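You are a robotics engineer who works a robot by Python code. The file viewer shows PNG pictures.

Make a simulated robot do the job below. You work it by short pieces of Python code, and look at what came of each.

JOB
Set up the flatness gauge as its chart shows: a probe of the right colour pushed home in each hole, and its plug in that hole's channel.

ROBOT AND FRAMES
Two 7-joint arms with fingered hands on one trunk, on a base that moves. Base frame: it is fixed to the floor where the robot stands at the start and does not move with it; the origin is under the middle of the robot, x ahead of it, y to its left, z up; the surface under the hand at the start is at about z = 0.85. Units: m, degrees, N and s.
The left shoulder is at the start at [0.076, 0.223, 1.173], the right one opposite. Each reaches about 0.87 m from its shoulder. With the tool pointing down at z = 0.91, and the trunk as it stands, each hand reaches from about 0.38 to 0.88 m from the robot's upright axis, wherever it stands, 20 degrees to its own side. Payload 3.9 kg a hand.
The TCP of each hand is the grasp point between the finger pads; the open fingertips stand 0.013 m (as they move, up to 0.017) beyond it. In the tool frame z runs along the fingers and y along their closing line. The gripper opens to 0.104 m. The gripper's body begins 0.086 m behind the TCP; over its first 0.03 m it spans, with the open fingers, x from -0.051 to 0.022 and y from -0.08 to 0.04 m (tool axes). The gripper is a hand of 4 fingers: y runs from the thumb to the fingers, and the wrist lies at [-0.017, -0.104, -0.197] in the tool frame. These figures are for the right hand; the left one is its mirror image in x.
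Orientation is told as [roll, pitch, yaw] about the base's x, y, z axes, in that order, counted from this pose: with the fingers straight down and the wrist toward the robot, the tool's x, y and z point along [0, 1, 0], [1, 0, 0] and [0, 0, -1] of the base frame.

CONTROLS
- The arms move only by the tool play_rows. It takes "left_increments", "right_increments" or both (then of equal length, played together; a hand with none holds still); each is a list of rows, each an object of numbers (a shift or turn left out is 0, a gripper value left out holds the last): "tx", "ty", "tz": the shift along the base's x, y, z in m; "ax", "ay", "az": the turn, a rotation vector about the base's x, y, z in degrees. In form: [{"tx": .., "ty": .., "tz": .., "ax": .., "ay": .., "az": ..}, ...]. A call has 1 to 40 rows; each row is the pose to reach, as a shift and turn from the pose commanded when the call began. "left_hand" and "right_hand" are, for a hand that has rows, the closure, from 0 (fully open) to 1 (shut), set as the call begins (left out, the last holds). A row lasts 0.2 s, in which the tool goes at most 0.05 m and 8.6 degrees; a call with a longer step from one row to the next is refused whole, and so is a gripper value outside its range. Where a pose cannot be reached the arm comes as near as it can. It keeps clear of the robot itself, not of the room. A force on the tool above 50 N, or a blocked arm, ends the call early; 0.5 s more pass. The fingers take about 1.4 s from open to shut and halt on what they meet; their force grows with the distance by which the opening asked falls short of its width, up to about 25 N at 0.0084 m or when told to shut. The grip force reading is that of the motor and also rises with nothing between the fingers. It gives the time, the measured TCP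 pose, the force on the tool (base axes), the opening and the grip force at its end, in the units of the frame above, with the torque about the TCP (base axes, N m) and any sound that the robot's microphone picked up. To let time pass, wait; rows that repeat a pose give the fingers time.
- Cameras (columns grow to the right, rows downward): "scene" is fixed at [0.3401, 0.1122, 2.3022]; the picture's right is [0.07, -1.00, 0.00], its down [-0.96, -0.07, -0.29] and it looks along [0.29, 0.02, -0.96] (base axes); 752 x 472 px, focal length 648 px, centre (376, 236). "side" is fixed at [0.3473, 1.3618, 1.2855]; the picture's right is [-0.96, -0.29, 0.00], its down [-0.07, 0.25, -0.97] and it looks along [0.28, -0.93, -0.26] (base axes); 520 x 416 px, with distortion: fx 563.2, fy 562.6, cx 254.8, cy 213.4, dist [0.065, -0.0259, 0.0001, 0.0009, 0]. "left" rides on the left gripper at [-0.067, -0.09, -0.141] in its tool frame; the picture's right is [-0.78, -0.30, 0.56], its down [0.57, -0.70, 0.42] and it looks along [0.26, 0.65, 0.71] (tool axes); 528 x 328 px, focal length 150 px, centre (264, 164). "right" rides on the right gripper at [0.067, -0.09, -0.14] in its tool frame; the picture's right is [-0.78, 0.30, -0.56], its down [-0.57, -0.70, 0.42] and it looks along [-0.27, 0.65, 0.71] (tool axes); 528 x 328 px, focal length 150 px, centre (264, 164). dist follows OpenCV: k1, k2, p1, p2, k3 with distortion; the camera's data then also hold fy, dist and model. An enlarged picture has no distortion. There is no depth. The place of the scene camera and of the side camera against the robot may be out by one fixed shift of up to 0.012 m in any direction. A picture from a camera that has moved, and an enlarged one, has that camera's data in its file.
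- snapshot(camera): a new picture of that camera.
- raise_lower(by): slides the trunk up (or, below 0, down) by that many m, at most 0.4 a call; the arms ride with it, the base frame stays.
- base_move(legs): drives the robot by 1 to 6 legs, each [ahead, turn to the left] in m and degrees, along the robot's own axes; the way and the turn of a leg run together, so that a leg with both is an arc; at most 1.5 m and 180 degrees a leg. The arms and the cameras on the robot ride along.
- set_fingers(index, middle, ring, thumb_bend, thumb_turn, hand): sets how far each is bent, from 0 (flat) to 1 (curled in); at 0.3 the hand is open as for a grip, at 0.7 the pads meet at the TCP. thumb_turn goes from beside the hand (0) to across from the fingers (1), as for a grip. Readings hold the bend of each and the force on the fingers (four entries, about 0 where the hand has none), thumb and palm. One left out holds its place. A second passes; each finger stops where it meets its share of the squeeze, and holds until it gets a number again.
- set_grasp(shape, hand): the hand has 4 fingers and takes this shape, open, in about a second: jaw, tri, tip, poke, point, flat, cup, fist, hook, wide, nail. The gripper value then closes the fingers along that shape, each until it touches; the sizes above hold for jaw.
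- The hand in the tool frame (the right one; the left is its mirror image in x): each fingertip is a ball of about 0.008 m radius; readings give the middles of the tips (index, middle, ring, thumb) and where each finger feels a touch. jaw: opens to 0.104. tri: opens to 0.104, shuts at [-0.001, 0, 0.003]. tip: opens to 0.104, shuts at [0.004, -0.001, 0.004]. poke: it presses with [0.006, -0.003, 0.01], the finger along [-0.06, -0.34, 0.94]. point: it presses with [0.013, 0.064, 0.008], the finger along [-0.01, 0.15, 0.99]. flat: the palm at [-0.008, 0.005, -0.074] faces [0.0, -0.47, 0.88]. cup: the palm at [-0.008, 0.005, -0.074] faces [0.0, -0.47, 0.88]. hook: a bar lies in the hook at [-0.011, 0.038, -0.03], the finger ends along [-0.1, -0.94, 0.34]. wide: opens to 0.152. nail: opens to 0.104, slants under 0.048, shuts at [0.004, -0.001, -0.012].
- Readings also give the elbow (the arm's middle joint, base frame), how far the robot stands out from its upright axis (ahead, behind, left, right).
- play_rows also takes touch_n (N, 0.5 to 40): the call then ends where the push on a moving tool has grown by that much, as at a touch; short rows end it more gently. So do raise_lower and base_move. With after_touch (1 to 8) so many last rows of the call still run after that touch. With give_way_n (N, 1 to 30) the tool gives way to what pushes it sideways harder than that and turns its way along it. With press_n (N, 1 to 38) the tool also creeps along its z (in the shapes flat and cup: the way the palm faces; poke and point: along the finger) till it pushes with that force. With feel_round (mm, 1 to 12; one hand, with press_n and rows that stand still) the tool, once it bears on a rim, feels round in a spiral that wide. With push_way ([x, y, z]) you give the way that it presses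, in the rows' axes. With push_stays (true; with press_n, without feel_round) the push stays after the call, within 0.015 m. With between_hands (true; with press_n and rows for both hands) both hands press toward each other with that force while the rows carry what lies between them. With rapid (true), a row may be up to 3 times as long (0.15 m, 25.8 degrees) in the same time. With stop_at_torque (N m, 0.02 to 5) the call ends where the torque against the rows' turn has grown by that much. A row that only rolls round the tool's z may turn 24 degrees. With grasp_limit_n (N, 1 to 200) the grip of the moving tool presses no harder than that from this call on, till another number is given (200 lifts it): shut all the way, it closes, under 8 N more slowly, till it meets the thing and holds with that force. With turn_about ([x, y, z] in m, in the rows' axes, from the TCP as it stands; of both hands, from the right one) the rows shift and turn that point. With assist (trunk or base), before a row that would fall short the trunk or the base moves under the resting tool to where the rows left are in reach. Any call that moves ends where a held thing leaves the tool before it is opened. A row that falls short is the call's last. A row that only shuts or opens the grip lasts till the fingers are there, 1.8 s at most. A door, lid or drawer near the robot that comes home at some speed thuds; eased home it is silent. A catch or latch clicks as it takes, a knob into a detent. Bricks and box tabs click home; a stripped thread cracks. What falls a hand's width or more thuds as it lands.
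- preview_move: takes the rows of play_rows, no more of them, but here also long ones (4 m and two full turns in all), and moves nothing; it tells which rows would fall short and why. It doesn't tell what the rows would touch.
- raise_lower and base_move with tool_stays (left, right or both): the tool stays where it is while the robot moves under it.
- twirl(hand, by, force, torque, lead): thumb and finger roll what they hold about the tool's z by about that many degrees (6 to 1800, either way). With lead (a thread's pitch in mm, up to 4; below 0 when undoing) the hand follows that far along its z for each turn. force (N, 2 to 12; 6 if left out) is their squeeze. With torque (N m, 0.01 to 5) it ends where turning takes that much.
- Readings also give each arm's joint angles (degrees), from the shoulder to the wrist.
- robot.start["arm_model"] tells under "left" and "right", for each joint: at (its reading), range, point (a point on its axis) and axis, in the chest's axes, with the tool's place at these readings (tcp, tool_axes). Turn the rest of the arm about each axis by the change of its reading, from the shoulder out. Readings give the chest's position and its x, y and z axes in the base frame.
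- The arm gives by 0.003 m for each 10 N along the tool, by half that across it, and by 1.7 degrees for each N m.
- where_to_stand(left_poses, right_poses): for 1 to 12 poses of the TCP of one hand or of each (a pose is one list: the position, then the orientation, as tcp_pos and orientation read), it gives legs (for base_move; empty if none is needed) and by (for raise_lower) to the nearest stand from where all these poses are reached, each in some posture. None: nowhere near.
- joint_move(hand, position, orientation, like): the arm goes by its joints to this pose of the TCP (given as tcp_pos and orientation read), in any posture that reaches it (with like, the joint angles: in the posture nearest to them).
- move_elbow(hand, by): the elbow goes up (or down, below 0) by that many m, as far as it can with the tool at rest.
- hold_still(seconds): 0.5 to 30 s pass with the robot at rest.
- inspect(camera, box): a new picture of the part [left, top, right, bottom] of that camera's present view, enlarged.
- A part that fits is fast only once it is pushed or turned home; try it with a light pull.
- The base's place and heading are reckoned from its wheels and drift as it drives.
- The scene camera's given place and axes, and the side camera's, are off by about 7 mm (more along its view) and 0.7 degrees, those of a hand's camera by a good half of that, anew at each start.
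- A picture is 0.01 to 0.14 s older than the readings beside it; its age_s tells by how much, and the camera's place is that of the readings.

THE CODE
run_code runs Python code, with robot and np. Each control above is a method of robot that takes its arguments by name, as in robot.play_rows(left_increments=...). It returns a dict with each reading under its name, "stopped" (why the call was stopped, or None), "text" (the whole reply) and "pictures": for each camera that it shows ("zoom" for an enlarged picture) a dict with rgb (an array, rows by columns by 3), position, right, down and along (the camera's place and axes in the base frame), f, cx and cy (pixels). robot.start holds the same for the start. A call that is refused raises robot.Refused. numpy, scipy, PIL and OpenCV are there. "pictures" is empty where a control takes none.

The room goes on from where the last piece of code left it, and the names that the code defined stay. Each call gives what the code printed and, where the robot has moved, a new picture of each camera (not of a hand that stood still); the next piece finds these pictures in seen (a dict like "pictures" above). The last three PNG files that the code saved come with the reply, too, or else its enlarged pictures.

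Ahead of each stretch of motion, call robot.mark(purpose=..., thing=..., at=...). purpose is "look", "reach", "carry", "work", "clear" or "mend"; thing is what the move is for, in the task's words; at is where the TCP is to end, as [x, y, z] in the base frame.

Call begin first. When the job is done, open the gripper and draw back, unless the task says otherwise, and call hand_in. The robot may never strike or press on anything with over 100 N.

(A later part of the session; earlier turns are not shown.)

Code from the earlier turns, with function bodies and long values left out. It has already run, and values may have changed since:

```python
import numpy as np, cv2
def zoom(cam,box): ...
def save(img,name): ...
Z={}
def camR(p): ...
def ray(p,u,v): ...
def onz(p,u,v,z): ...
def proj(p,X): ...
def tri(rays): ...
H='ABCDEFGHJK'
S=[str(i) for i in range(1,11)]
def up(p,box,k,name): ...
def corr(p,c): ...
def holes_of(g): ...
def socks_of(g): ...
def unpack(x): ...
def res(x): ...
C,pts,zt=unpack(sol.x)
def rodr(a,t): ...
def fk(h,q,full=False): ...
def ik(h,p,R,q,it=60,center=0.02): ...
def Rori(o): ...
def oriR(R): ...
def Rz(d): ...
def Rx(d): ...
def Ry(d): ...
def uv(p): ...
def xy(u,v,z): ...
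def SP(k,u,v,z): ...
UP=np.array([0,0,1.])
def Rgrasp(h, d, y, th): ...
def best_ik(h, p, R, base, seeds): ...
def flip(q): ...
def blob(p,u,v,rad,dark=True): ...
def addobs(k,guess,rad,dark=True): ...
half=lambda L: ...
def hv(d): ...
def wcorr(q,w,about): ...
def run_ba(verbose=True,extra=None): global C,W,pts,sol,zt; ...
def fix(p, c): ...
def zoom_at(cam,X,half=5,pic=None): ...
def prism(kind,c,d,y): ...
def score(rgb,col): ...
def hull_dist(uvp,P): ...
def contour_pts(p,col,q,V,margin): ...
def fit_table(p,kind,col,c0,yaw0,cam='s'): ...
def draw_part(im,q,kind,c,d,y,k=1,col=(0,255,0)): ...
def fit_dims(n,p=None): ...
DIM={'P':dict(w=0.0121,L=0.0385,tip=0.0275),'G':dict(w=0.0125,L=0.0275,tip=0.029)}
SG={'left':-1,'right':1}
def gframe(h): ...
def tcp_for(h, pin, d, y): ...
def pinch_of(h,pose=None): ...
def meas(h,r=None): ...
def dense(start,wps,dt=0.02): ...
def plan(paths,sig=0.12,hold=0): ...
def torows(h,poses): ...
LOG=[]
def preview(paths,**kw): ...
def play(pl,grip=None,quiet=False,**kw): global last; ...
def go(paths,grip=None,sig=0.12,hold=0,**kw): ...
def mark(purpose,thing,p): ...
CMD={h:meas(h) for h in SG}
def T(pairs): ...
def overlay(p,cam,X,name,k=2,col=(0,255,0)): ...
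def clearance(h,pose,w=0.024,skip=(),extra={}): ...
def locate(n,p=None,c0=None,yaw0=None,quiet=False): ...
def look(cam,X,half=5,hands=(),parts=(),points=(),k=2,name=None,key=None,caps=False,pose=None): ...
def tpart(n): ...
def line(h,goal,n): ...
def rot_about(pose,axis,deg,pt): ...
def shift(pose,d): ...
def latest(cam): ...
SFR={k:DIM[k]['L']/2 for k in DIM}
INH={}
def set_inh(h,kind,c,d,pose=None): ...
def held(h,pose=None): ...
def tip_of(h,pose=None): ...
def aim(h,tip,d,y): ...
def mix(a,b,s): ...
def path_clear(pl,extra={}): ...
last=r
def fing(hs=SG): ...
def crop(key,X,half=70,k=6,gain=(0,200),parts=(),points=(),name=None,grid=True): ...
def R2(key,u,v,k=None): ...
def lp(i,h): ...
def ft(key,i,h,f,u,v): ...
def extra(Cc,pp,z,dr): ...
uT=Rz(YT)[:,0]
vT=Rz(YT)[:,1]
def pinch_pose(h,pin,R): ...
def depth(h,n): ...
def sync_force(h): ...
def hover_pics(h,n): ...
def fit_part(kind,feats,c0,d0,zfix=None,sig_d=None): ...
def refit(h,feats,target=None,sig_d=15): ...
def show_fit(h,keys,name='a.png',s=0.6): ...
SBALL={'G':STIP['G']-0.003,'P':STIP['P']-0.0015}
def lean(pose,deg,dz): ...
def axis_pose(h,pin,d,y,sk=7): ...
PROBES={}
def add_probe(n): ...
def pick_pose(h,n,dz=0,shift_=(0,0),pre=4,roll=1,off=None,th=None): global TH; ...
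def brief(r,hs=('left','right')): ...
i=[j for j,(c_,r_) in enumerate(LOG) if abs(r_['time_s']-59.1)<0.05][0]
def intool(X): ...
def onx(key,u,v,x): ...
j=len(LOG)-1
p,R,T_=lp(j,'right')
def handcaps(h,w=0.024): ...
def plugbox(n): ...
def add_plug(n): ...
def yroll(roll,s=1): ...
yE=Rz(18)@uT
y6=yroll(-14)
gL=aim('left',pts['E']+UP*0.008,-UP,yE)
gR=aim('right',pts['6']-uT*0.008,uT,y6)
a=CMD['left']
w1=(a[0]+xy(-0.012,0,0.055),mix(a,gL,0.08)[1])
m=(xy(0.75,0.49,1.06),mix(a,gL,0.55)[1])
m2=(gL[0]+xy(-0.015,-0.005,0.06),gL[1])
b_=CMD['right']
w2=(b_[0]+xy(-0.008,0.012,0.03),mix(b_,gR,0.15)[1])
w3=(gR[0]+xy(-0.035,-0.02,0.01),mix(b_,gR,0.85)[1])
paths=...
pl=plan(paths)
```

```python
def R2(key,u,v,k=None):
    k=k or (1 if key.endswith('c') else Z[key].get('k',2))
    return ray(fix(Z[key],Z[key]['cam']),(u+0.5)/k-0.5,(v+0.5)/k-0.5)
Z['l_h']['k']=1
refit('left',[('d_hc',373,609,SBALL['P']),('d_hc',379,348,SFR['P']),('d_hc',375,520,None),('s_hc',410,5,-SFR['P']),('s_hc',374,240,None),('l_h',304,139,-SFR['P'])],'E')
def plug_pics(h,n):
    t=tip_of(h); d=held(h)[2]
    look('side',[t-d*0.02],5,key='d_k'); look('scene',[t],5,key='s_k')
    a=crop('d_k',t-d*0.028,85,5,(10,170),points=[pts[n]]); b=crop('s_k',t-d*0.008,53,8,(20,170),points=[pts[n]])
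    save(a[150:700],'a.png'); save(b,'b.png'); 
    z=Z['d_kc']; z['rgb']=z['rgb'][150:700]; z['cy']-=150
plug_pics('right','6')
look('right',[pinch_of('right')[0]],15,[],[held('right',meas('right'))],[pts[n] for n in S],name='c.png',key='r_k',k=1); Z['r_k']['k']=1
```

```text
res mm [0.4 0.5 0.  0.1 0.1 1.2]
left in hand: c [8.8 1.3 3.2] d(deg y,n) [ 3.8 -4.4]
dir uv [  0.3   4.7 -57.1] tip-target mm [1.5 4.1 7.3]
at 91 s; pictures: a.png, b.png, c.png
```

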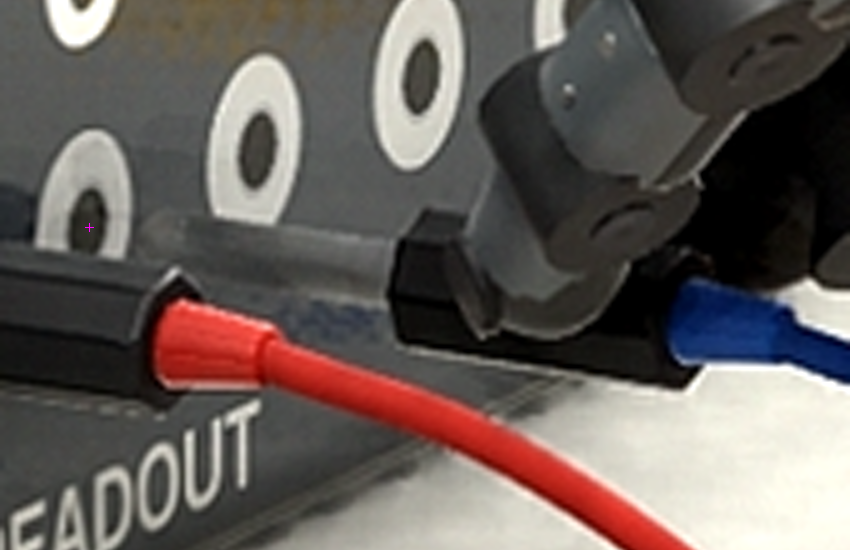

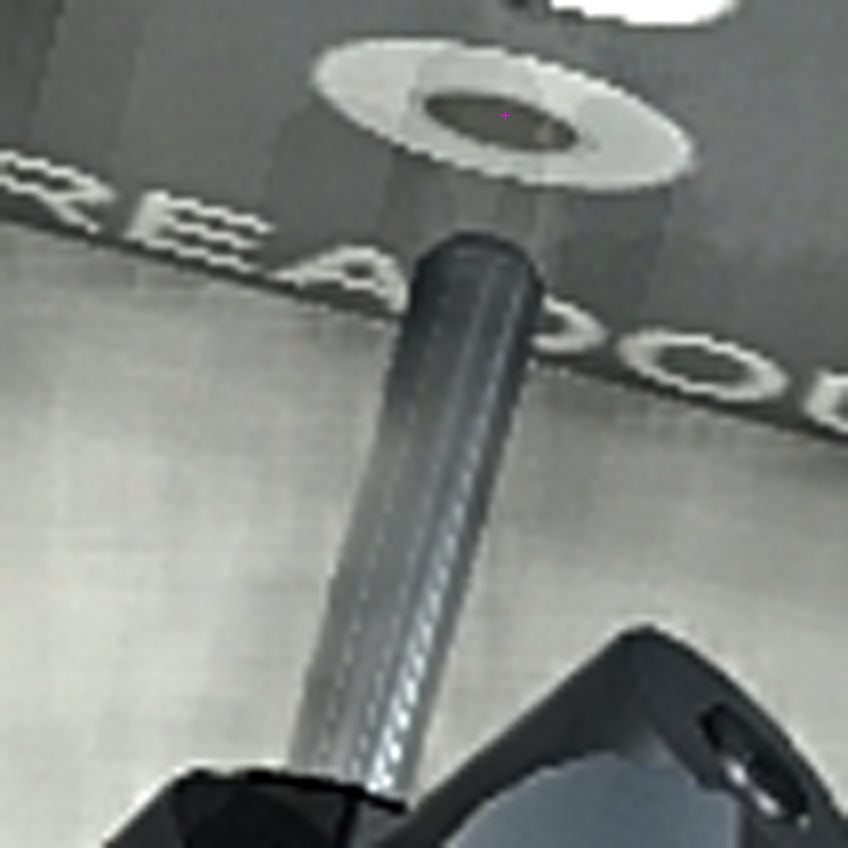

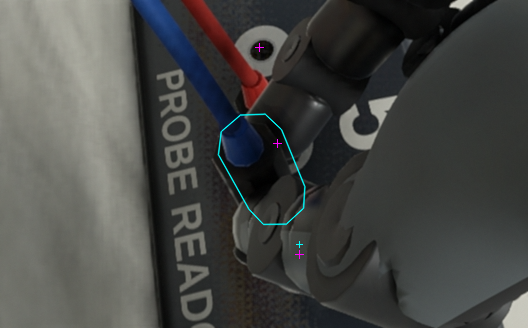

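```python
refit('right',[('s_kc',477,295,SBALL['G']),('s_kc',352,775,None),('d_kc',168,241,SBALL['G']),('d_kc',385,268,None),('d_kc',683,318,-SFR['G']),('r_k',244,147,-SFR['G'])],'6')
def ins_dir(n): return -UP if n in list(H) else uT
def start_rows(h,n,y):
    d=ins_dir(n); g0=aim(h,pts[n]-d*0.002,d,y)
    ss=[0.003,0.006,0.0085,0.011,0.014,0.0165,0.018,0.018] if n in list(H) else [0.002,0.0035,0.005,0.007,0.0095,0.012,0.0135,0.0135]
    return line(h,g0,3)+[g0]+[shift(g0,d*s) for s in ss]
pl={'left':start_rows('left','E',yE),'right':start_rows('right','6',y6)}; path_clear(pl,PROBES)
mark('work','blue probe into hole E, its plug into channel 6',pl['left'][-1][0])
r=play(pl,touch_n=4); fing()
def after_pics(hl=None,nl=None,hr=None,nr=None):
    ims=[]
    if hl:
        look('side',[pts[nl]+UP*0.02],5,key='d_h'); ims.append(crop('d_h',pts[nl]+UP*0.022,100,2,(10,220),points=[pts[nl]+UP*s for s in (0,0.01,0.02)]))
        look('scene',[pts[nl]],5,key='s_h'); ims.append(crop('s_h',pts[nl]+UP*0.03,50,4,(10,220),points=[pts[nl],pts[nl]+UP*0.052]))
    if hr:
        look('side',[pts[nr]],5,key='d_k'); ims.append(crop('d_k',pts[nr]-uT*0.022,67,3,(10,170),points=[pts[nr]-uT*s for s in (0,0.0275,0.0455)])[:400,:400])
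        look('scene',[pts[nr]],5,key='s_k'); ims.append(crop('s_k',pts[nr]-uT*0.012,50,4,(10,170),points=[pts[nr]-uT*s for s in (0,0.01,0.02)]))
    save(np.hstack(ims),'a.png')
after_pics('left','E','right','6')
```

```text
res mm [0.3 0.  0.5 0.3 0.2 0.7]
right in hand: c [ 5.3 -0.1 -3.1] d(deg y,n) [2.4 0.5]
dir uv [57.3 -0.1  0.5] tip-target mm [-5.7 -0.5 -0.2]
left 12 rows; least clearance {'tip-plate': (-12, '', 8), 'tip-under': (5, '', 10)}
right 12 rows; least clearance {'pl5': (6, 'itip', 10), 'rl5': (8, 'itip', 0), 'tip-box': (-12, '', 10)}
t 94.1 | stop: - | []
  left pinch [0.8675 0.3791 0.9707] err [ 0.4 -1.5 -0.3] 0.5° F [0.1 0.5 0.3] w 0.0107 ff [4.  0.  0.  3.9] q [ 38  12 -12  70  23 -55  70]
  right pinch [0.7396 0.0894 0.8929] err [-1.8  1.   0.1] 0.5° F [-0.7  0.1  0.5] w 0.0119 ff [5.9 0.  0.  6. ] q [ 13  33 -21  72 -62  33  52]
left [[-0.0085, 0.0115, 0.0041], [0.0001, -0.0129, 0.0032]] touch [[-0.0071, 0.006, 0.0031], None, None, [-0.0033, -0.0074, 0.004]] [4.0, 0.0, 0.0, 0.1, 3.9, 0.1] [0.68, 0.99, 1.0, 0.67, 1.0]
right [[0.0082, 0.0099, 0.0032], [0.0004, -0.0119, 0.0012]] touch [[0.0085, 0.0049, 0.0046], None, None, [0.0034, -0.0066, 0.0042]] [5.9, 0.0, 0.0, 0.1, 6.0, 0.0] [0.7, 1.0, 1.0, 0.66, 1.0]
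at 94 s; pictures: scene, right, left, side, a.png
```

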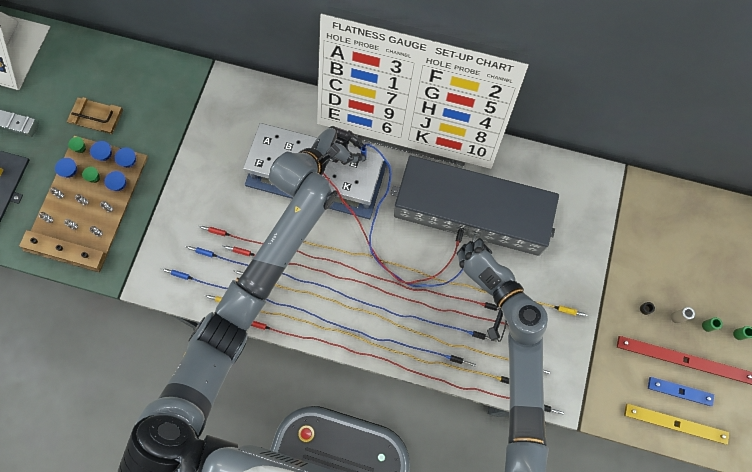

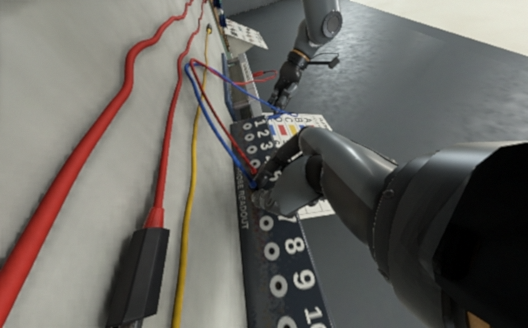

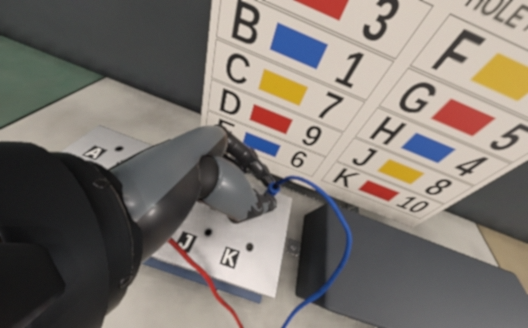

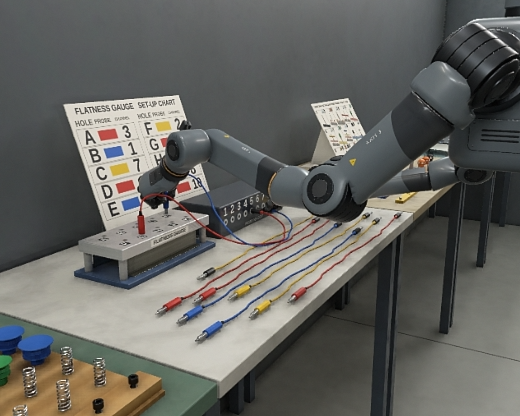

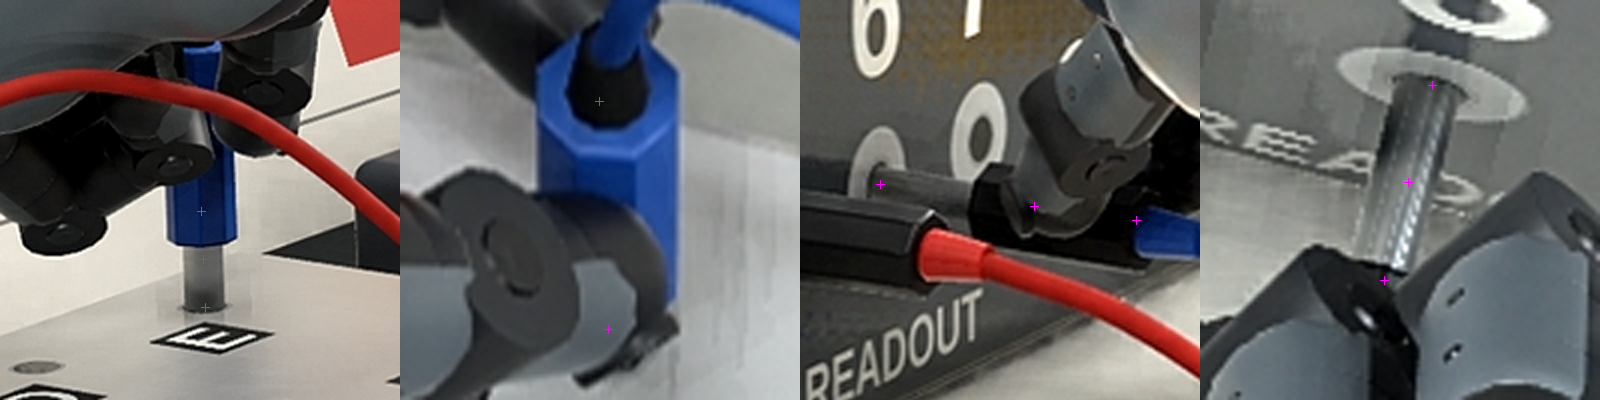

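```python
def regrip(jobs,opening=0.83):
    # jobs: hand -> (hole, y, offset of the pinch from the hole's axis)
    pl={}
    for h,(n,y,off) in jobs.items():
        d=ins_dir(n); kind=INH[h][0]; gap=-(tip_of(h)-pts[n])@d+DIM[kind]['tip']
        back=gap+(0.028 if kind=='P' else 0.021)
        g=axis_pose(h,pts[n]-d*back+off,d,y); a=CMD[h]
        pl[h]=[a,a]+line(h,g,2); JOB[h]=dict(n=n,d=d,gap=gap,kind=kind)
    for h in jobs: INH.pop(h)
    r=play(pl,{h:opening for h in pl},quiet=True)
    if r['stopped']: brief(r); return r
    return play({h:[CMD[h]]*2 for h in pl},{h:1.0 for h in pl},grasp_limit_n=16)
def push(hs,extra=0):
    pl={}
    for h in hs:
        J=JOB[h]; tot=J['gap']+(0.0075 if J['kind']=='P' else 0.010)+extra; J['over']=tot-J['gap']
        s=np.interp(np.arange(1,11),[0,1,7,10],[0,0.002,tot-0.005,tot]); pl[h]=[shift(CMD[h],J['d']*x) for x in list(s)+[tot]*2]
    return play(pl,touch_n=24)
def pull(hs):
    pl={}
    for h in hs:
        J=JOB[h]; tot=J['over']+0.0035; pl[h]=[shift(CMD[h],-J['d']*x) for x in (tot*0.5,tot*0.9,tot,tot)]
    return play(pl)
JOB={}
r=regrip({'left':('E',yE,xy(-0.0004,-0.0012,0)),'right':('6',y6,xy(0,0,-0.0003))}); fing(); print(JOB)
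if not r['stopped']: r=push(['left','right'])
after_pics('left','E','right','6')
```

```text
t 99.0 | stop: - | []
  left pinch [0.8688 0.3754 0.9714] err [ 0.2 -0.6  0.1] 0.5° F [-0.5  0.7  1.4] w 0.0128 ff [12.6  0.   0.  12.9] q [ 41  12 -13  67  22 -60  71]
  right pinch [0.7395 0.0887 0.8898] err [ 0.1 -0.1  0.5] 0.2° F [-1.1  0.4  0.5] w 0.01 ff [11.8  0.1  0.  11.6] q [ 12  33 -22  75 -64  27  55]
left [[-0.0082, 0.0104, 0.0028], [0.0011, -0.0115, 0.0015]] touch [[-0.0051, 0.0072, 0.0029], None, None, [-0.0012, -0.0061, 0.0013]] [12.6, 0.0, 0.0, 0.0, 12.9, 0.1] [0.68, 1.0, 1.0, 0.66, 1.0]
right [[0.0082, 0.0106, 0.0037], [-0.0011, -0.0114, 0.0013]] touch [[0.0061, 0.0058, 0.0043], None, None, [0.0025, -0.007, 0.0034]] [11.8, 0.1, 0.0, 0.1, 11.6, 0.0] [0.68, 1.0, 1.0, 0.66, 1.0]
{'left': {'n': 'E', 'd': array([-0., -0., -1.]), 'gap': np.float64(0.012999999999999987), 'kind': 'P'}, 'right': {'n': '6', 'd': array([ 0.9754, -0.2206, -0.    ]), 'gap': np.float64(0.017500000000000022), 'kind': 'G'}}
t 101.7 | stop: - | ['heard: snap, snap']
  left pinch [0.868  0.3746 0.9571] err [-0.5 -1.4  6.3] 0.7° F [1.9 0.  6.5] w 0.0128 ff [16.8  0.   0.  14.2] q [ 41  12 -13  65  22 -58  70]
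  right pinch [0.7614 0.0892 0.8924] err [-5.6  0.4  3. ] 0.4° F [-13.4  -1.2   1.4] w 0.0109 ff [15.5  0.1  0.  17.1] q [ 16  31 -22  69 -62  29  54]
at 102 s; pictures: scene, right, left, side, a.png
```

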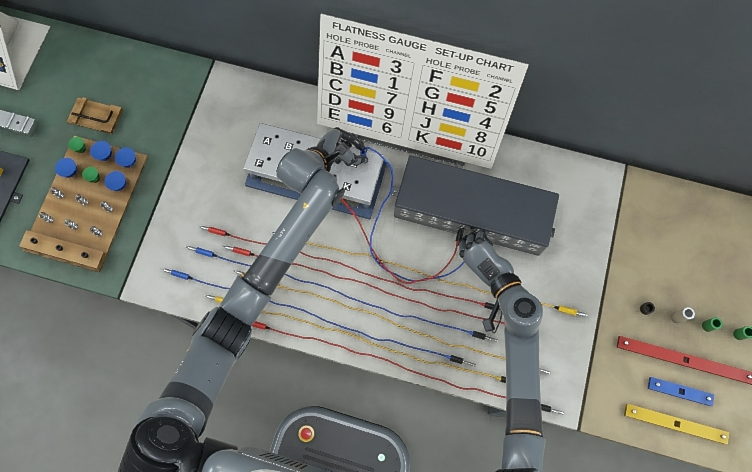

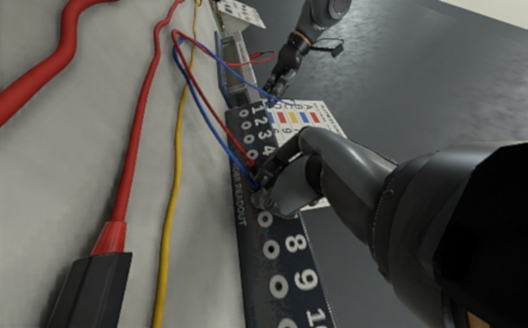

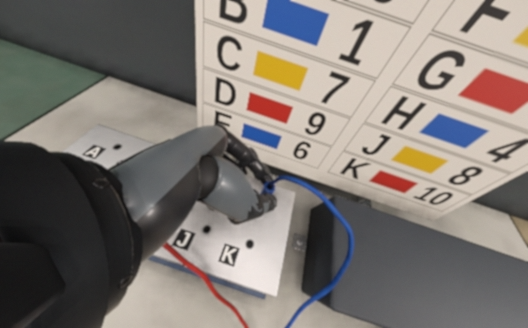

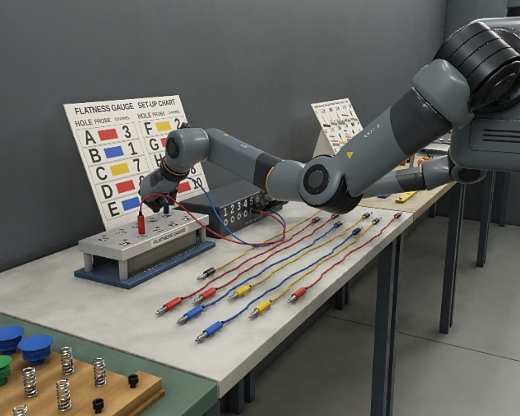

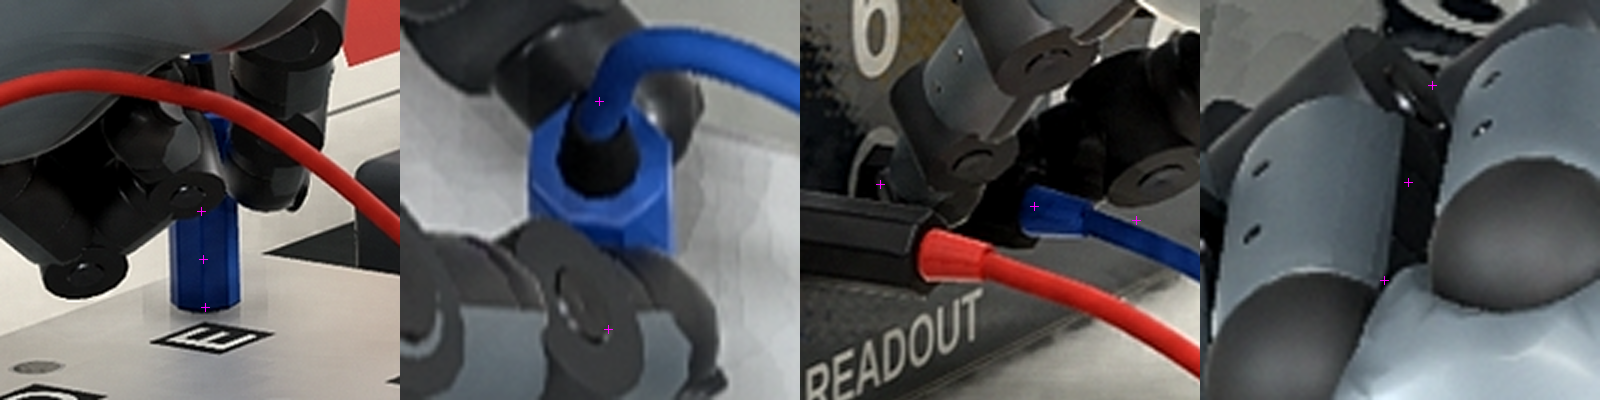

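```python
r=pull(['left','right'])
add_probe('E'); add_plug('6')
save(np.hstack([locate(n) for n in ['P2','P3','G3'] if n!='G3']),'a.png')
base=(0.1539,0.2457,-13.7,1.272)
qL=np.radians(last['left_joint angles']); qR=np.radians(last['right_joint angles'])
for a_ in (-20,-35,-50):
    for z_ in (0.028,0.07):
        g=axis_pose('right',pts['J']+UP*z_,-UP,Rz(a_)@uT); q,e,m=best_ik('right',*g,base,[np.radians([50,20,-60,60,-20,-40,60])])[0]
        print(a_,z_,np.round(np.degrees(q)),round(e,4),round(m),clearance('right',g,0.017,extra=PROBES))
for roll in (-10,0,10):
    g=axis_pose('left',pts['8']-uT*0.021,uT,yroll(roll,-1)); q,e,m=best_ik('left',*g,base,[qL])[0]
    print(roll,np.round(np.degrees(q)),round(e,4),round(m),clearance('left',g,0.017,extra=PROBES))
def retreat(h,goal,via=(),lift=0.03):
    J=JOB[h]; a=shift(CMD[h],J['d']*0.002); _,d,y=pinch_of(h,a); nrm=np.cross(d,y)*(1 if h=='right' else -1)
    out=shift(a,nrm*0.024-J['d']*0.018) if J['kind']=='G' else shift(a,nrm*0.014+UP*0.035)
    return [a+(0.005,),out+(0.08,)]+list(via)+[shift(goal,UP*lift),shift(goal,UP*0.012)+(0.08,),goal+(0.03,)]
gL=pick_pose('left','G2',pre=2); gR=pick_pose('right','P2',pre=2)
paths={'left':retreat('left',gL,[(xy(0.80,0.44,1.07),mix(CMD['left'],gL,0.25)[1]),(gL[0]+xy(0.01,0.02,0.13),mix(CMD['left'],gL,0.8)[1])]),
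       'right':retreat('right',gR,[(xy(0.69,-0.05,0.95),mix(CMD['right'],gR,0.55)[1])])}
pl=plan(paths); path_clear(pl,{k:v for k,v in PROBES.items() if k[2:] not in ('E','6')}); print(preview(paths).split('\n')[0])
print([np.round(uv(pinch_of(h,p_)[0]),3).tolist() for h in pl for p_ in pl[h][:6]])
```

```text
t 102.6 | stop: - | []
  left pinch [0.8685 0.3754 0.9581] err [-0.  -0.7 -3.6] 0.3° F [-2.3 -1.3  0.1] w 0.0126 ff [11.6  0.1  0.  14.1] q [ 41  12 -13  65  22 -59  71]
  right pinch [0.758  0.0894 0.8911] err [4.5 0.6 1.7] 0.4° F [7.6 0.6 1.8] w 0.0102 ff [13.3  0.   0.  11.8] q [ 14  31 -20  71 -65  29  55]
P2 uv [ 0.6713 -0.1543  0.8561] rel yaw -89.4 res 0.13
P3 uv [0.6328 0.6643 0.8561] rel yaw 90.1 res 0.17
-20 0.028 [ 54.  -2. -48.  54.  12. -56. 113.] 0.0 21 {'plate': (15, 'mr'), 'prE': (19, 'idx')}
-20 0.07 [ 56.  -1. -46.  59.  14. -62. 112.] 0.0 22 {}
-35 0.028 [ 56.  -7. -49.  49.   3. -63. 131.] 0.0 16 {'plate': (15, 'mr')}
-35 0.07 [ 57.  -6. -47.  55.   4. -69. 129.] 0.0 17 {}
-50 0.028 [ 62. -14. -52.  37.   1. -69. 148.] 0.0 9 {'plate': (15, 'mr')}
-50 0.07 [ 62. -12. -49.  44.   1. -75. 145.] 0.0 11 {}
-10 [ 49.  -9. -57.  32. -66. -11.  69.] 0.0 14 {'box': (11, 'itip')}
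0 [ 57.  -8. -77.  36. -23. -21.  43.] 0.0 15 {'box': (11, 'itip')}
10 [ 63. -11. -85.  34.  -2. -27.  28.] 0.0 12 {'box': (11, 'mr')}
left 24 rows; least clearance {'plate': (18, 'mr', 1), 'table': (10, 'idip', 23)}
right 24 rows; least clearance {'box': (14, 'itip', 2), 'pl5': (4, 'itip', 0), 'rl5': (6, 'idip', 0), 'table': (10, 'idip', 23)}
every row is in reach
[[0.869, 0.376, 0.962], [0.869, 0.376, 0.961], [0.868, 0.376, 0.961], [0.867, 0.379, 0.969], [0.866, 0.385, 0.982], [0.859, 0.392, 0.999], [0.754, 0.089, 0.889], [0.754, 0.089, 0.889], [0.755, 0.089, 0.89], [0.751, 0.087, 0.895], [0.743, 0.085, 0.905], [0.736, 0.076, 0.913]]
at 103 s; pictures: scene, side, a.png
```

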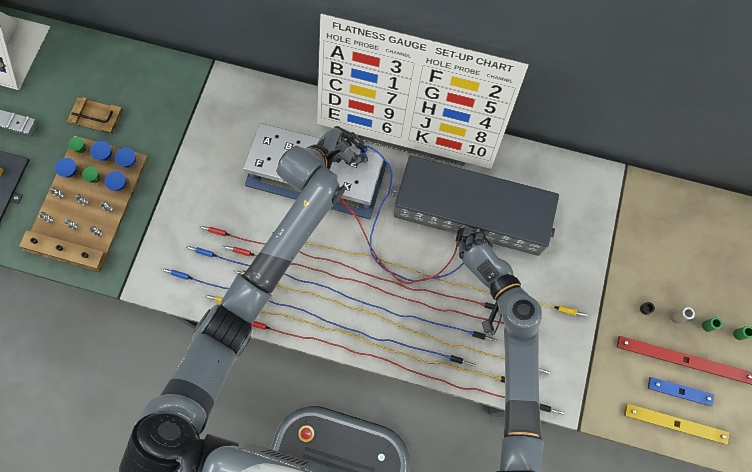

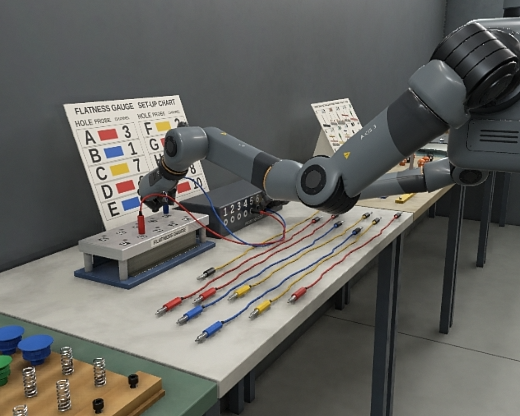

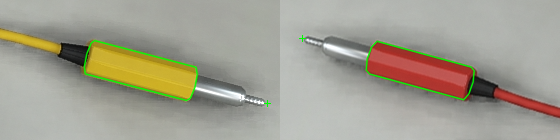

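```python
def pull(hs):
    pl={}
    for h in hs:
        J=JOB[h]; tot=J['over']+(0.006 if J['kind']=='P' else 0.0012); J['pulled']=tot-J['over']; pl[h]=[shift(CMD[h],-J['d']*x) for x in (tot*0.5,tot*0.9,tot,tot)]
    return play(pl)
def pick_pics(items):
    ims=[]
    for h,n in items:
        ims.append(look(h,[pinch_of(h)[0]],15,[h],[tpart(n)],key=h[0]+'_p',k=1)); Z[h[0]+'_p']['k']=1
    save(np.hstack(ims),'a.png')
mark('reach','plug and probe of the reversed yellow lead',gL[0])
r=play(pl,{'left':0.80,'right':0.81}); fing()
pick_pics([('left','G2'),('right','P2')])
```

```text
t 110.1 | stop: - | []
  left pinch [0.6657 0.4931 0.8601] err [ 1.4 -0.5  1.1] 0.2° F [ 1.3 -1.2  2.8] w 0.0184 ff [0.  0.1 0.  3.7] q [ 29  29 -62  85 -21 -98  61]
  right pinch [ 0.6721 -0.1457  0.8607] err [0.9 0.7 1.7] 0.3° F [-0.2 -0.3  0.1] w 0.0185 ff [0.  0.  0.1 0.6] q [ 30  57 -67  91  -9 -78  69]
left [[-0.0078, 0.0173, 0.0057], [0.0005, -0.0167, 0.0035]] touch [None, None, None, [-0.0028, -0.0211, 0.0131]] [0.0, 0.1, 0.0, 0.1, 3.7, 0.0] [0.62, 0.93, 0.95, 0.62, 1.0]
right [[0.0076, 0.018, 0.0039], [-0.0006, -0.0177, 0.0025]] touch [None, None, None, [0.0034, -0.0219, 0.0129]] [0.0, 0.0, 0.1, 0.0, 0.6, 0.0] [0.63, 0.93, 0.95, 0.63, 1.0]
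at 110 s; pictures: scene, right, left, side, a.png
```

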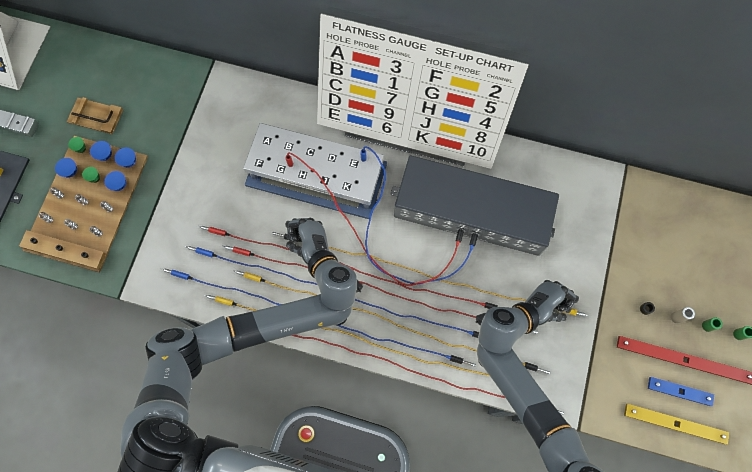

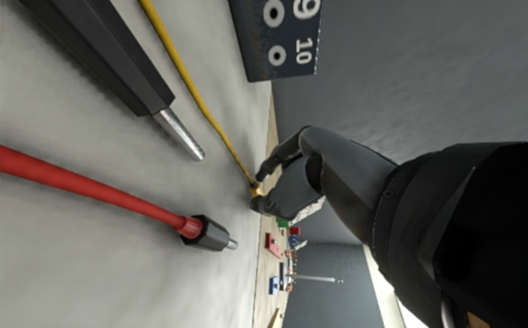

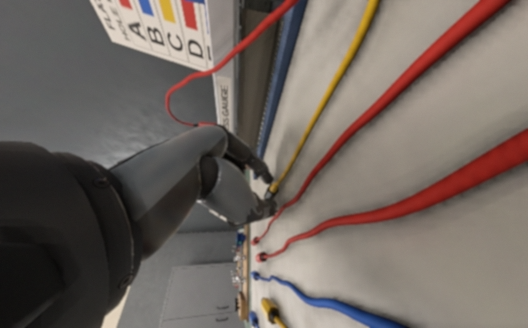

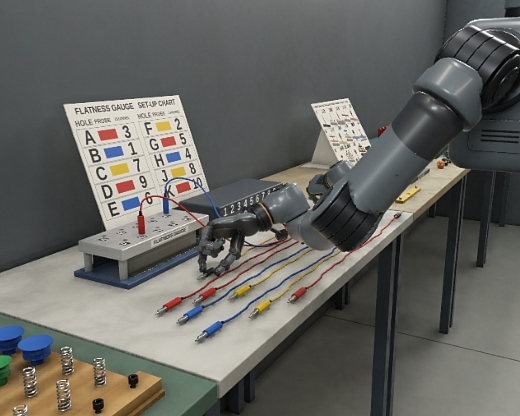

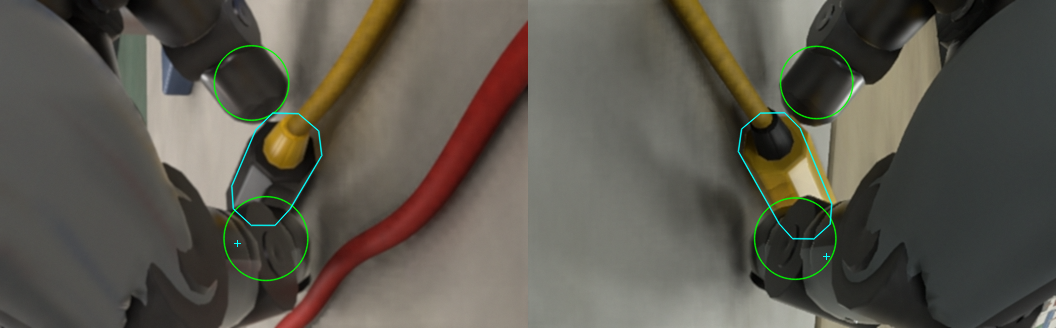

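```python
r=play({'left':[CMD['left']]*3,'right':[shift(CMD['right'],-UP*0.0008)]*3},{'left':1.0,'right':1.0},grasp_limit_n=9); fing()
pick_pics([('left','G2'),('right','P2')])
def take(h,n):
    k_,c,d,y=tpart(n); set_inh(h,k_,c,Rz(SG[h]*1.5)@d)
take('left','G2'); take('right','P2')
yJ=Rz(-25)@uT; y8=yroll(0,-1)
gR=aim('right',pts['J']+UP*0.008,-UP,yJ); g8=aim('left',pts['8']-uT*0.008,uT,y8)
a=CMD['left']; b_=CMD['right']
l1=shift(a,xy(-0.03,-0.003,0.025)); r1=shift(b_,xy(-0.035,0.003,0.025))
l2=shift(a,xy(-0.125,-0.006,0.05)); r2=shift(b_,xy(-0.13,0.008,0.05))
wait=(xy(0.59,0.53,0.97),mix(a,g8,0.85)[1])
p1=plan({'left':[shift(a,UP*0.005)+(0.02,),l1+(0.1,),l2+(0.12,),shift(l2,xy(0,-0.005,0.03))+(0.1,),shift(l2,xy(0,0,0.06))+(0.08,),wait+(0.1,25)],
         'right':[shift(b_,UP*0.005)+(0.02,),r1+(0.1,),r2+(0.12,),(xy(0.54,0.05,1.03),mix(b_,gR,0.3)[1]),(xy(0.66,0.31,1.09),mix(b_,gR,0.75)[1]),shift(gR,xy(-0.005,-0.005,0.075)),gR+(0.08,)]})
path_clear(p1,PROBES)
print(robot.preview_move(**{h+'_increments':torows(h,p1[h]) for h in p1})['text'].split('\n')[0])
for (pl_,pr_) in list(zip(p1['left'],p1['right']))[::2]:
    A_,B_=pinch_of('left',pl_)[0],pinch_of('right',pr_)[0]; print(np.round(uv(A_),3),np.round(uv(B_),3),round(np.linalg.norm(A_-B_),3))
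```

```text
t 111.8 | stop: - | []
  left pinch [0.6649 0.4929 0.8599] err [ 0.6 -0.7  0.9] 0.3° F [ 1.3 -0.8  3.6] w 0.0052 ff [12.4  0.   0.   8.2] q [ 29  29 -62  85 -21 -98  61]
  right pinch [ 0.6708 -0.1467  0.8603] err [-0.4 -0.3  2.1] 0.3° F [-0.5  0.3  0.7] w 0.0087 ff [7.3 0.1 0.  7.1] q [ 30  57 -67  90  -9 -78  69]
left [[-0.0079, 0.0116, 0.0045], [0.0019, -0.0116, 0.003]] touch [[-0.008, 0.0086, 0.008], None, None, [-0.0016, -0.0073, 0.0042]] [12.4, 0.0, 0.0, 0.0, 8.2, 0.0] [0.67, 0.99, 1.0, 0.68, 1.0]
right [[0.0085, 0.0121, 0.0039], [-0.0014, -0.0114, 0.0037]] touch [[0.007, 0.0074, 0.0051], None, None, [0.0028, -0.0064, 0.0041]] [7.3, 0.1, 0.0, 0.0, 7.1, 0.1] [0.67, 0.99, 1.0, 0.67, 1.0]
left in hand: c [3.  0.2 2.7] d(deg y,n) [ 3.5 -0.1]
right in hand: c [ 8.   0.3 -2.1] d(deg y,n) [3.5 0.1]
left 34 rows; least clearance {'table': (10, 'idip', 0), 'tip-table': (7, '', 0)}
right 34 rows; least clearance {'table': (10, 'idip', 0), 'tip-table': (7, '', 0), 'tip-plate': (8, '', 33)}
every row is in reach
[0.664 0.494 0.859] [ 0.671 -0.146  0.859] 0.64
[0.66  0.493 0.866] [ 0.663 -0.146  0.868] 0.639
[0.634 0.491 0.882] [ 0.629 -0.143  0.884] 0.634
[0.598 0.489 0.894] [ 0.585 -0.141  0.897] 0.63
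[0.56  0.488 0.904] [ 0.546 -0.13   0.912] 0.619
[0.539 0.485 0.924] [ 0.541 -0.073  0.948] 0.559
[0.539 0.485 0.952] [ 0.541 -0.011  0.986] 0.497
[0.541 0.489 0.968] [0.545 0.053 1.022] 0.44
[0.547 0.494 0.968] [0.572 0.119 1.041] 0.383
[0.552 0.498 0.968] [0.603 0.185 1.057] 0.329
[0.558 0.503 0.967] [0.633 0.251 1.072] 0.283
[0.563 0.507 0.967] [0.668 0.314 1.085] 0.249
[0.569 0.512 0.966] [0.723 0.36  1.08 ] 0.244
[0.574 0.516 0.966] [0.781 0.404 1.072] 0.258
[0.58  0.521 0.965] [0.806 0.423 1.052] 0.261
[0.586 0.525 0.965] [0.808 0.425 1.021] 0.251
[0.59  0.529 0.965] [0.81  0.427 0.996] 0.245
at 112 s; pictures: scene, right, left, side, a.png
```

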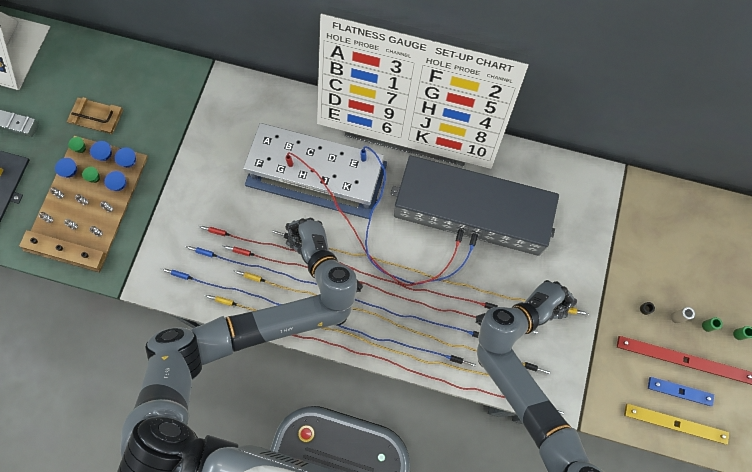

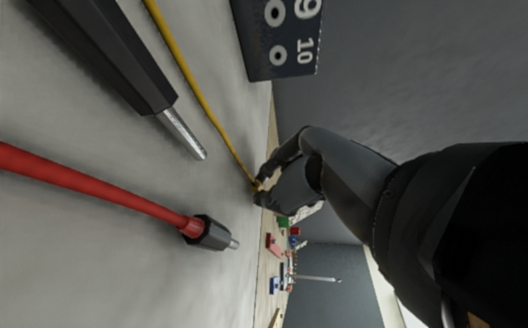

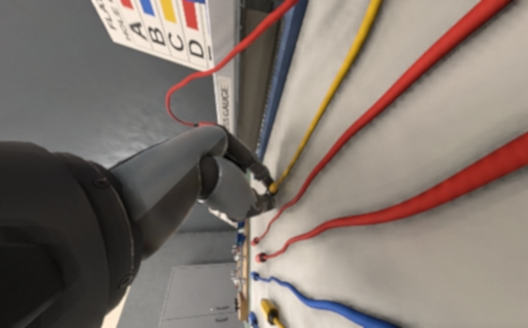

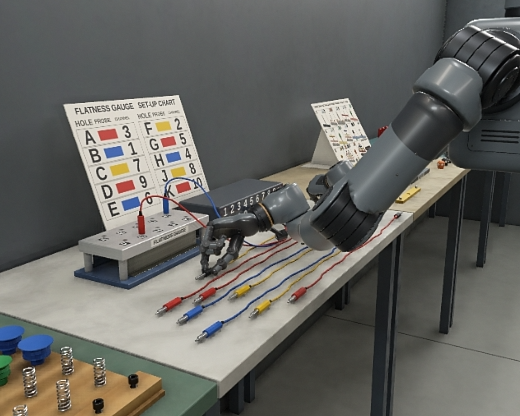

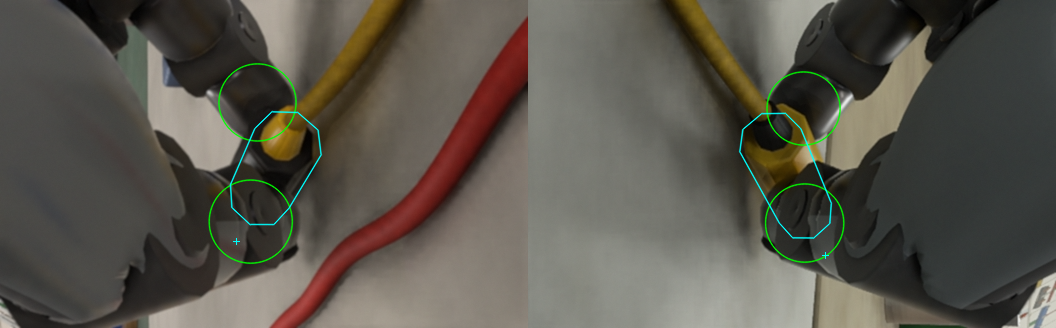

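```python
mark('carry','yellow probe to hole J',gR[0])
r=play(p1); fing()
hover_pics('right','J')
look('right',[pinch_of('right')[0]],15,[],[held('right',meas('right'))],[pts[n] for n in H],name='c.png',key='r_h',k=1); Z['r_h']['k']=1
```

```text
t 119.1 | stop: - | []
  left pinch [0.5924 0.529  0.9643] err [ 2.  -0.3 -0.2] 0.3° F [-0.6  0.2 -0.5] w 0.0042 ff [4.2 0.  0.  4.3] q [-21  75 -21 126 -22 -12  30]
  right pinch [0.8108 0.4285 0.9934] err [ 0.6  1.3 -1. ] 0.5° F [-0.6  0.8 -0.2] w 0.0087 ff [7.  0.1 0.  6.8] q [ 61   4 -60  61  16 -62 127]
left [[-0.008, 0.0098, 0.0055], [0.0011, -0.0139, 0.0041]] touch [[-0.0076, 0.0037, 0.0052], None, None, [-0.0027, -0.0079, 0.0051]] [4.2, 0.0, 0.0, 0.0, 4.3, 0.0] [0.67, 0.99, 1.0, 0.68, 1.0]
right [[0.008, 0.0111, 0.0041], [-0.0007, -0.0107, 0.0032]] touch [[0.0071, 0.006, 0.0046], None, None, [0.0044, -0.0059, 0.0038]] [7.0, 0.1, 0.0, 0.0, 6.8, 0.0] [0.68, 1.0, 1.0, 0.68, 1.0]
at 119 s; pictures: scene, right, left, side, a.png, b.png, c.png
```

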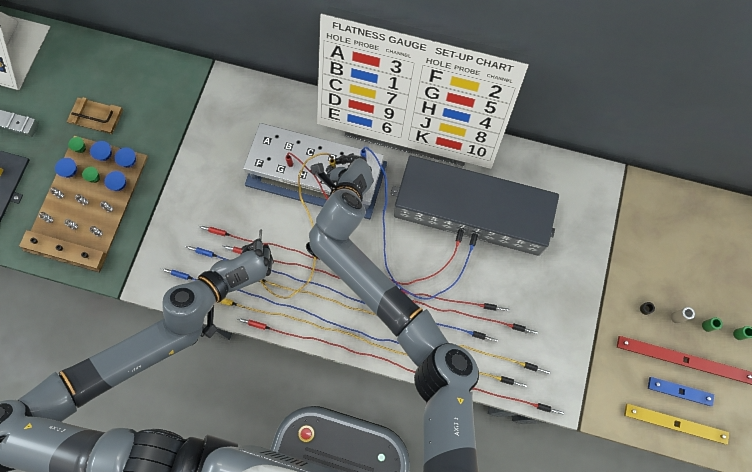

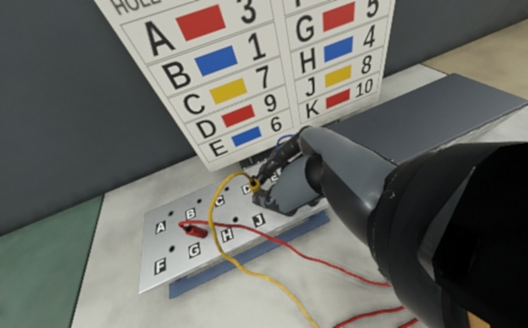

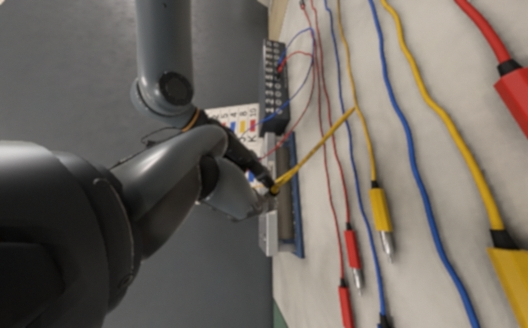

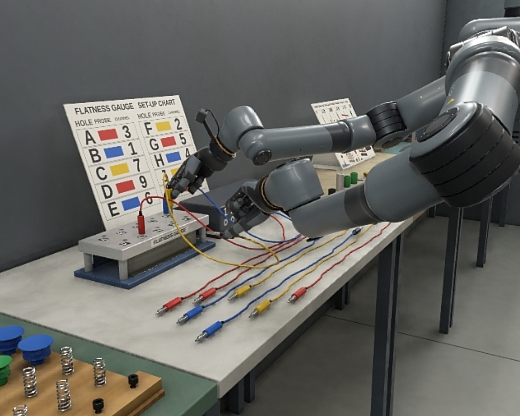

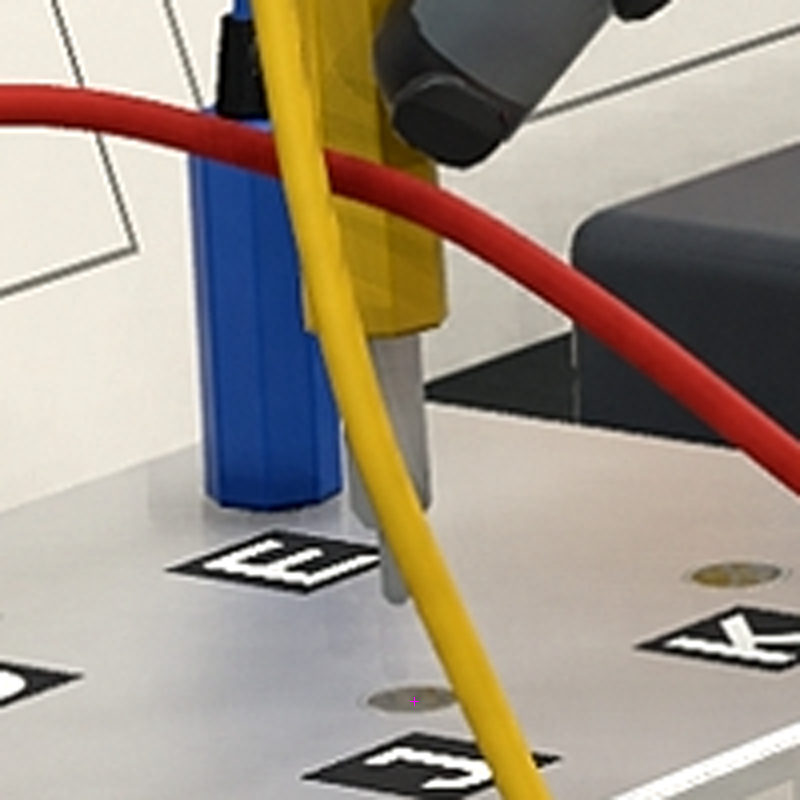

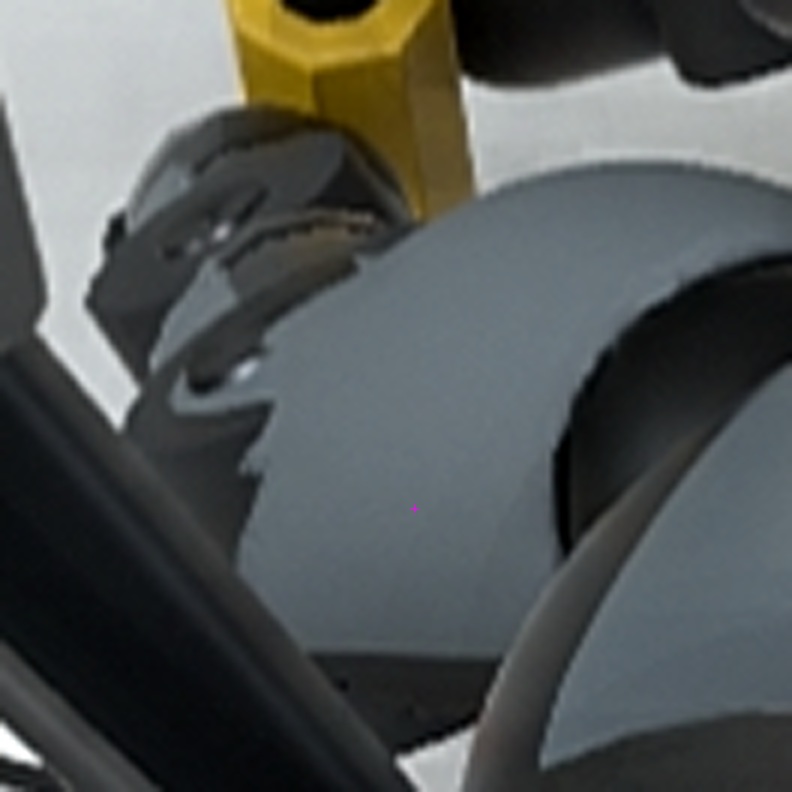

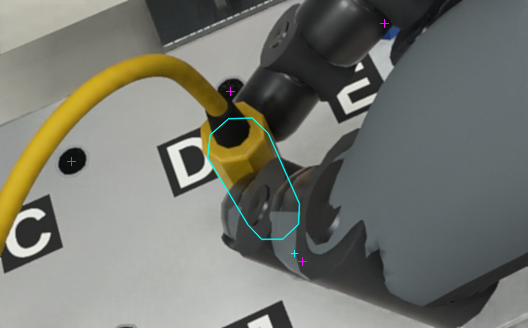

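```python
refit('right',[('d_hc',395,590,SBALL['P']),('d_hc',375,322,SFR['P']),('d_hc',390,500,None),('s_hc',331,-24,-SFR['P']),('s_hc',361,200,None),('r_h',232,130,-SFR['P'])],'J')
crop('s_h',held('right')[1]+UP*0.005,50,8,(10,220),[held('right')],name='b.png')
look('left',[pts['J']+UP*0.02,pts['H'],pts['K']],4,[],[held('right')],[pts[n] for n in H],name='c.png',key='l_h');
```

```text
res mm [0.4 0.4 0.1 0.1 0.1 0.3]
right in hand: c [ 6.7  1.8 -4.1] d(deg y,n) [2.3 1.1]
dir uv [ -1.5  -0.5 -57.3] tip-target mm [1.  0.8 9.2]
at 119 s; pictures: b.png, c.png
```

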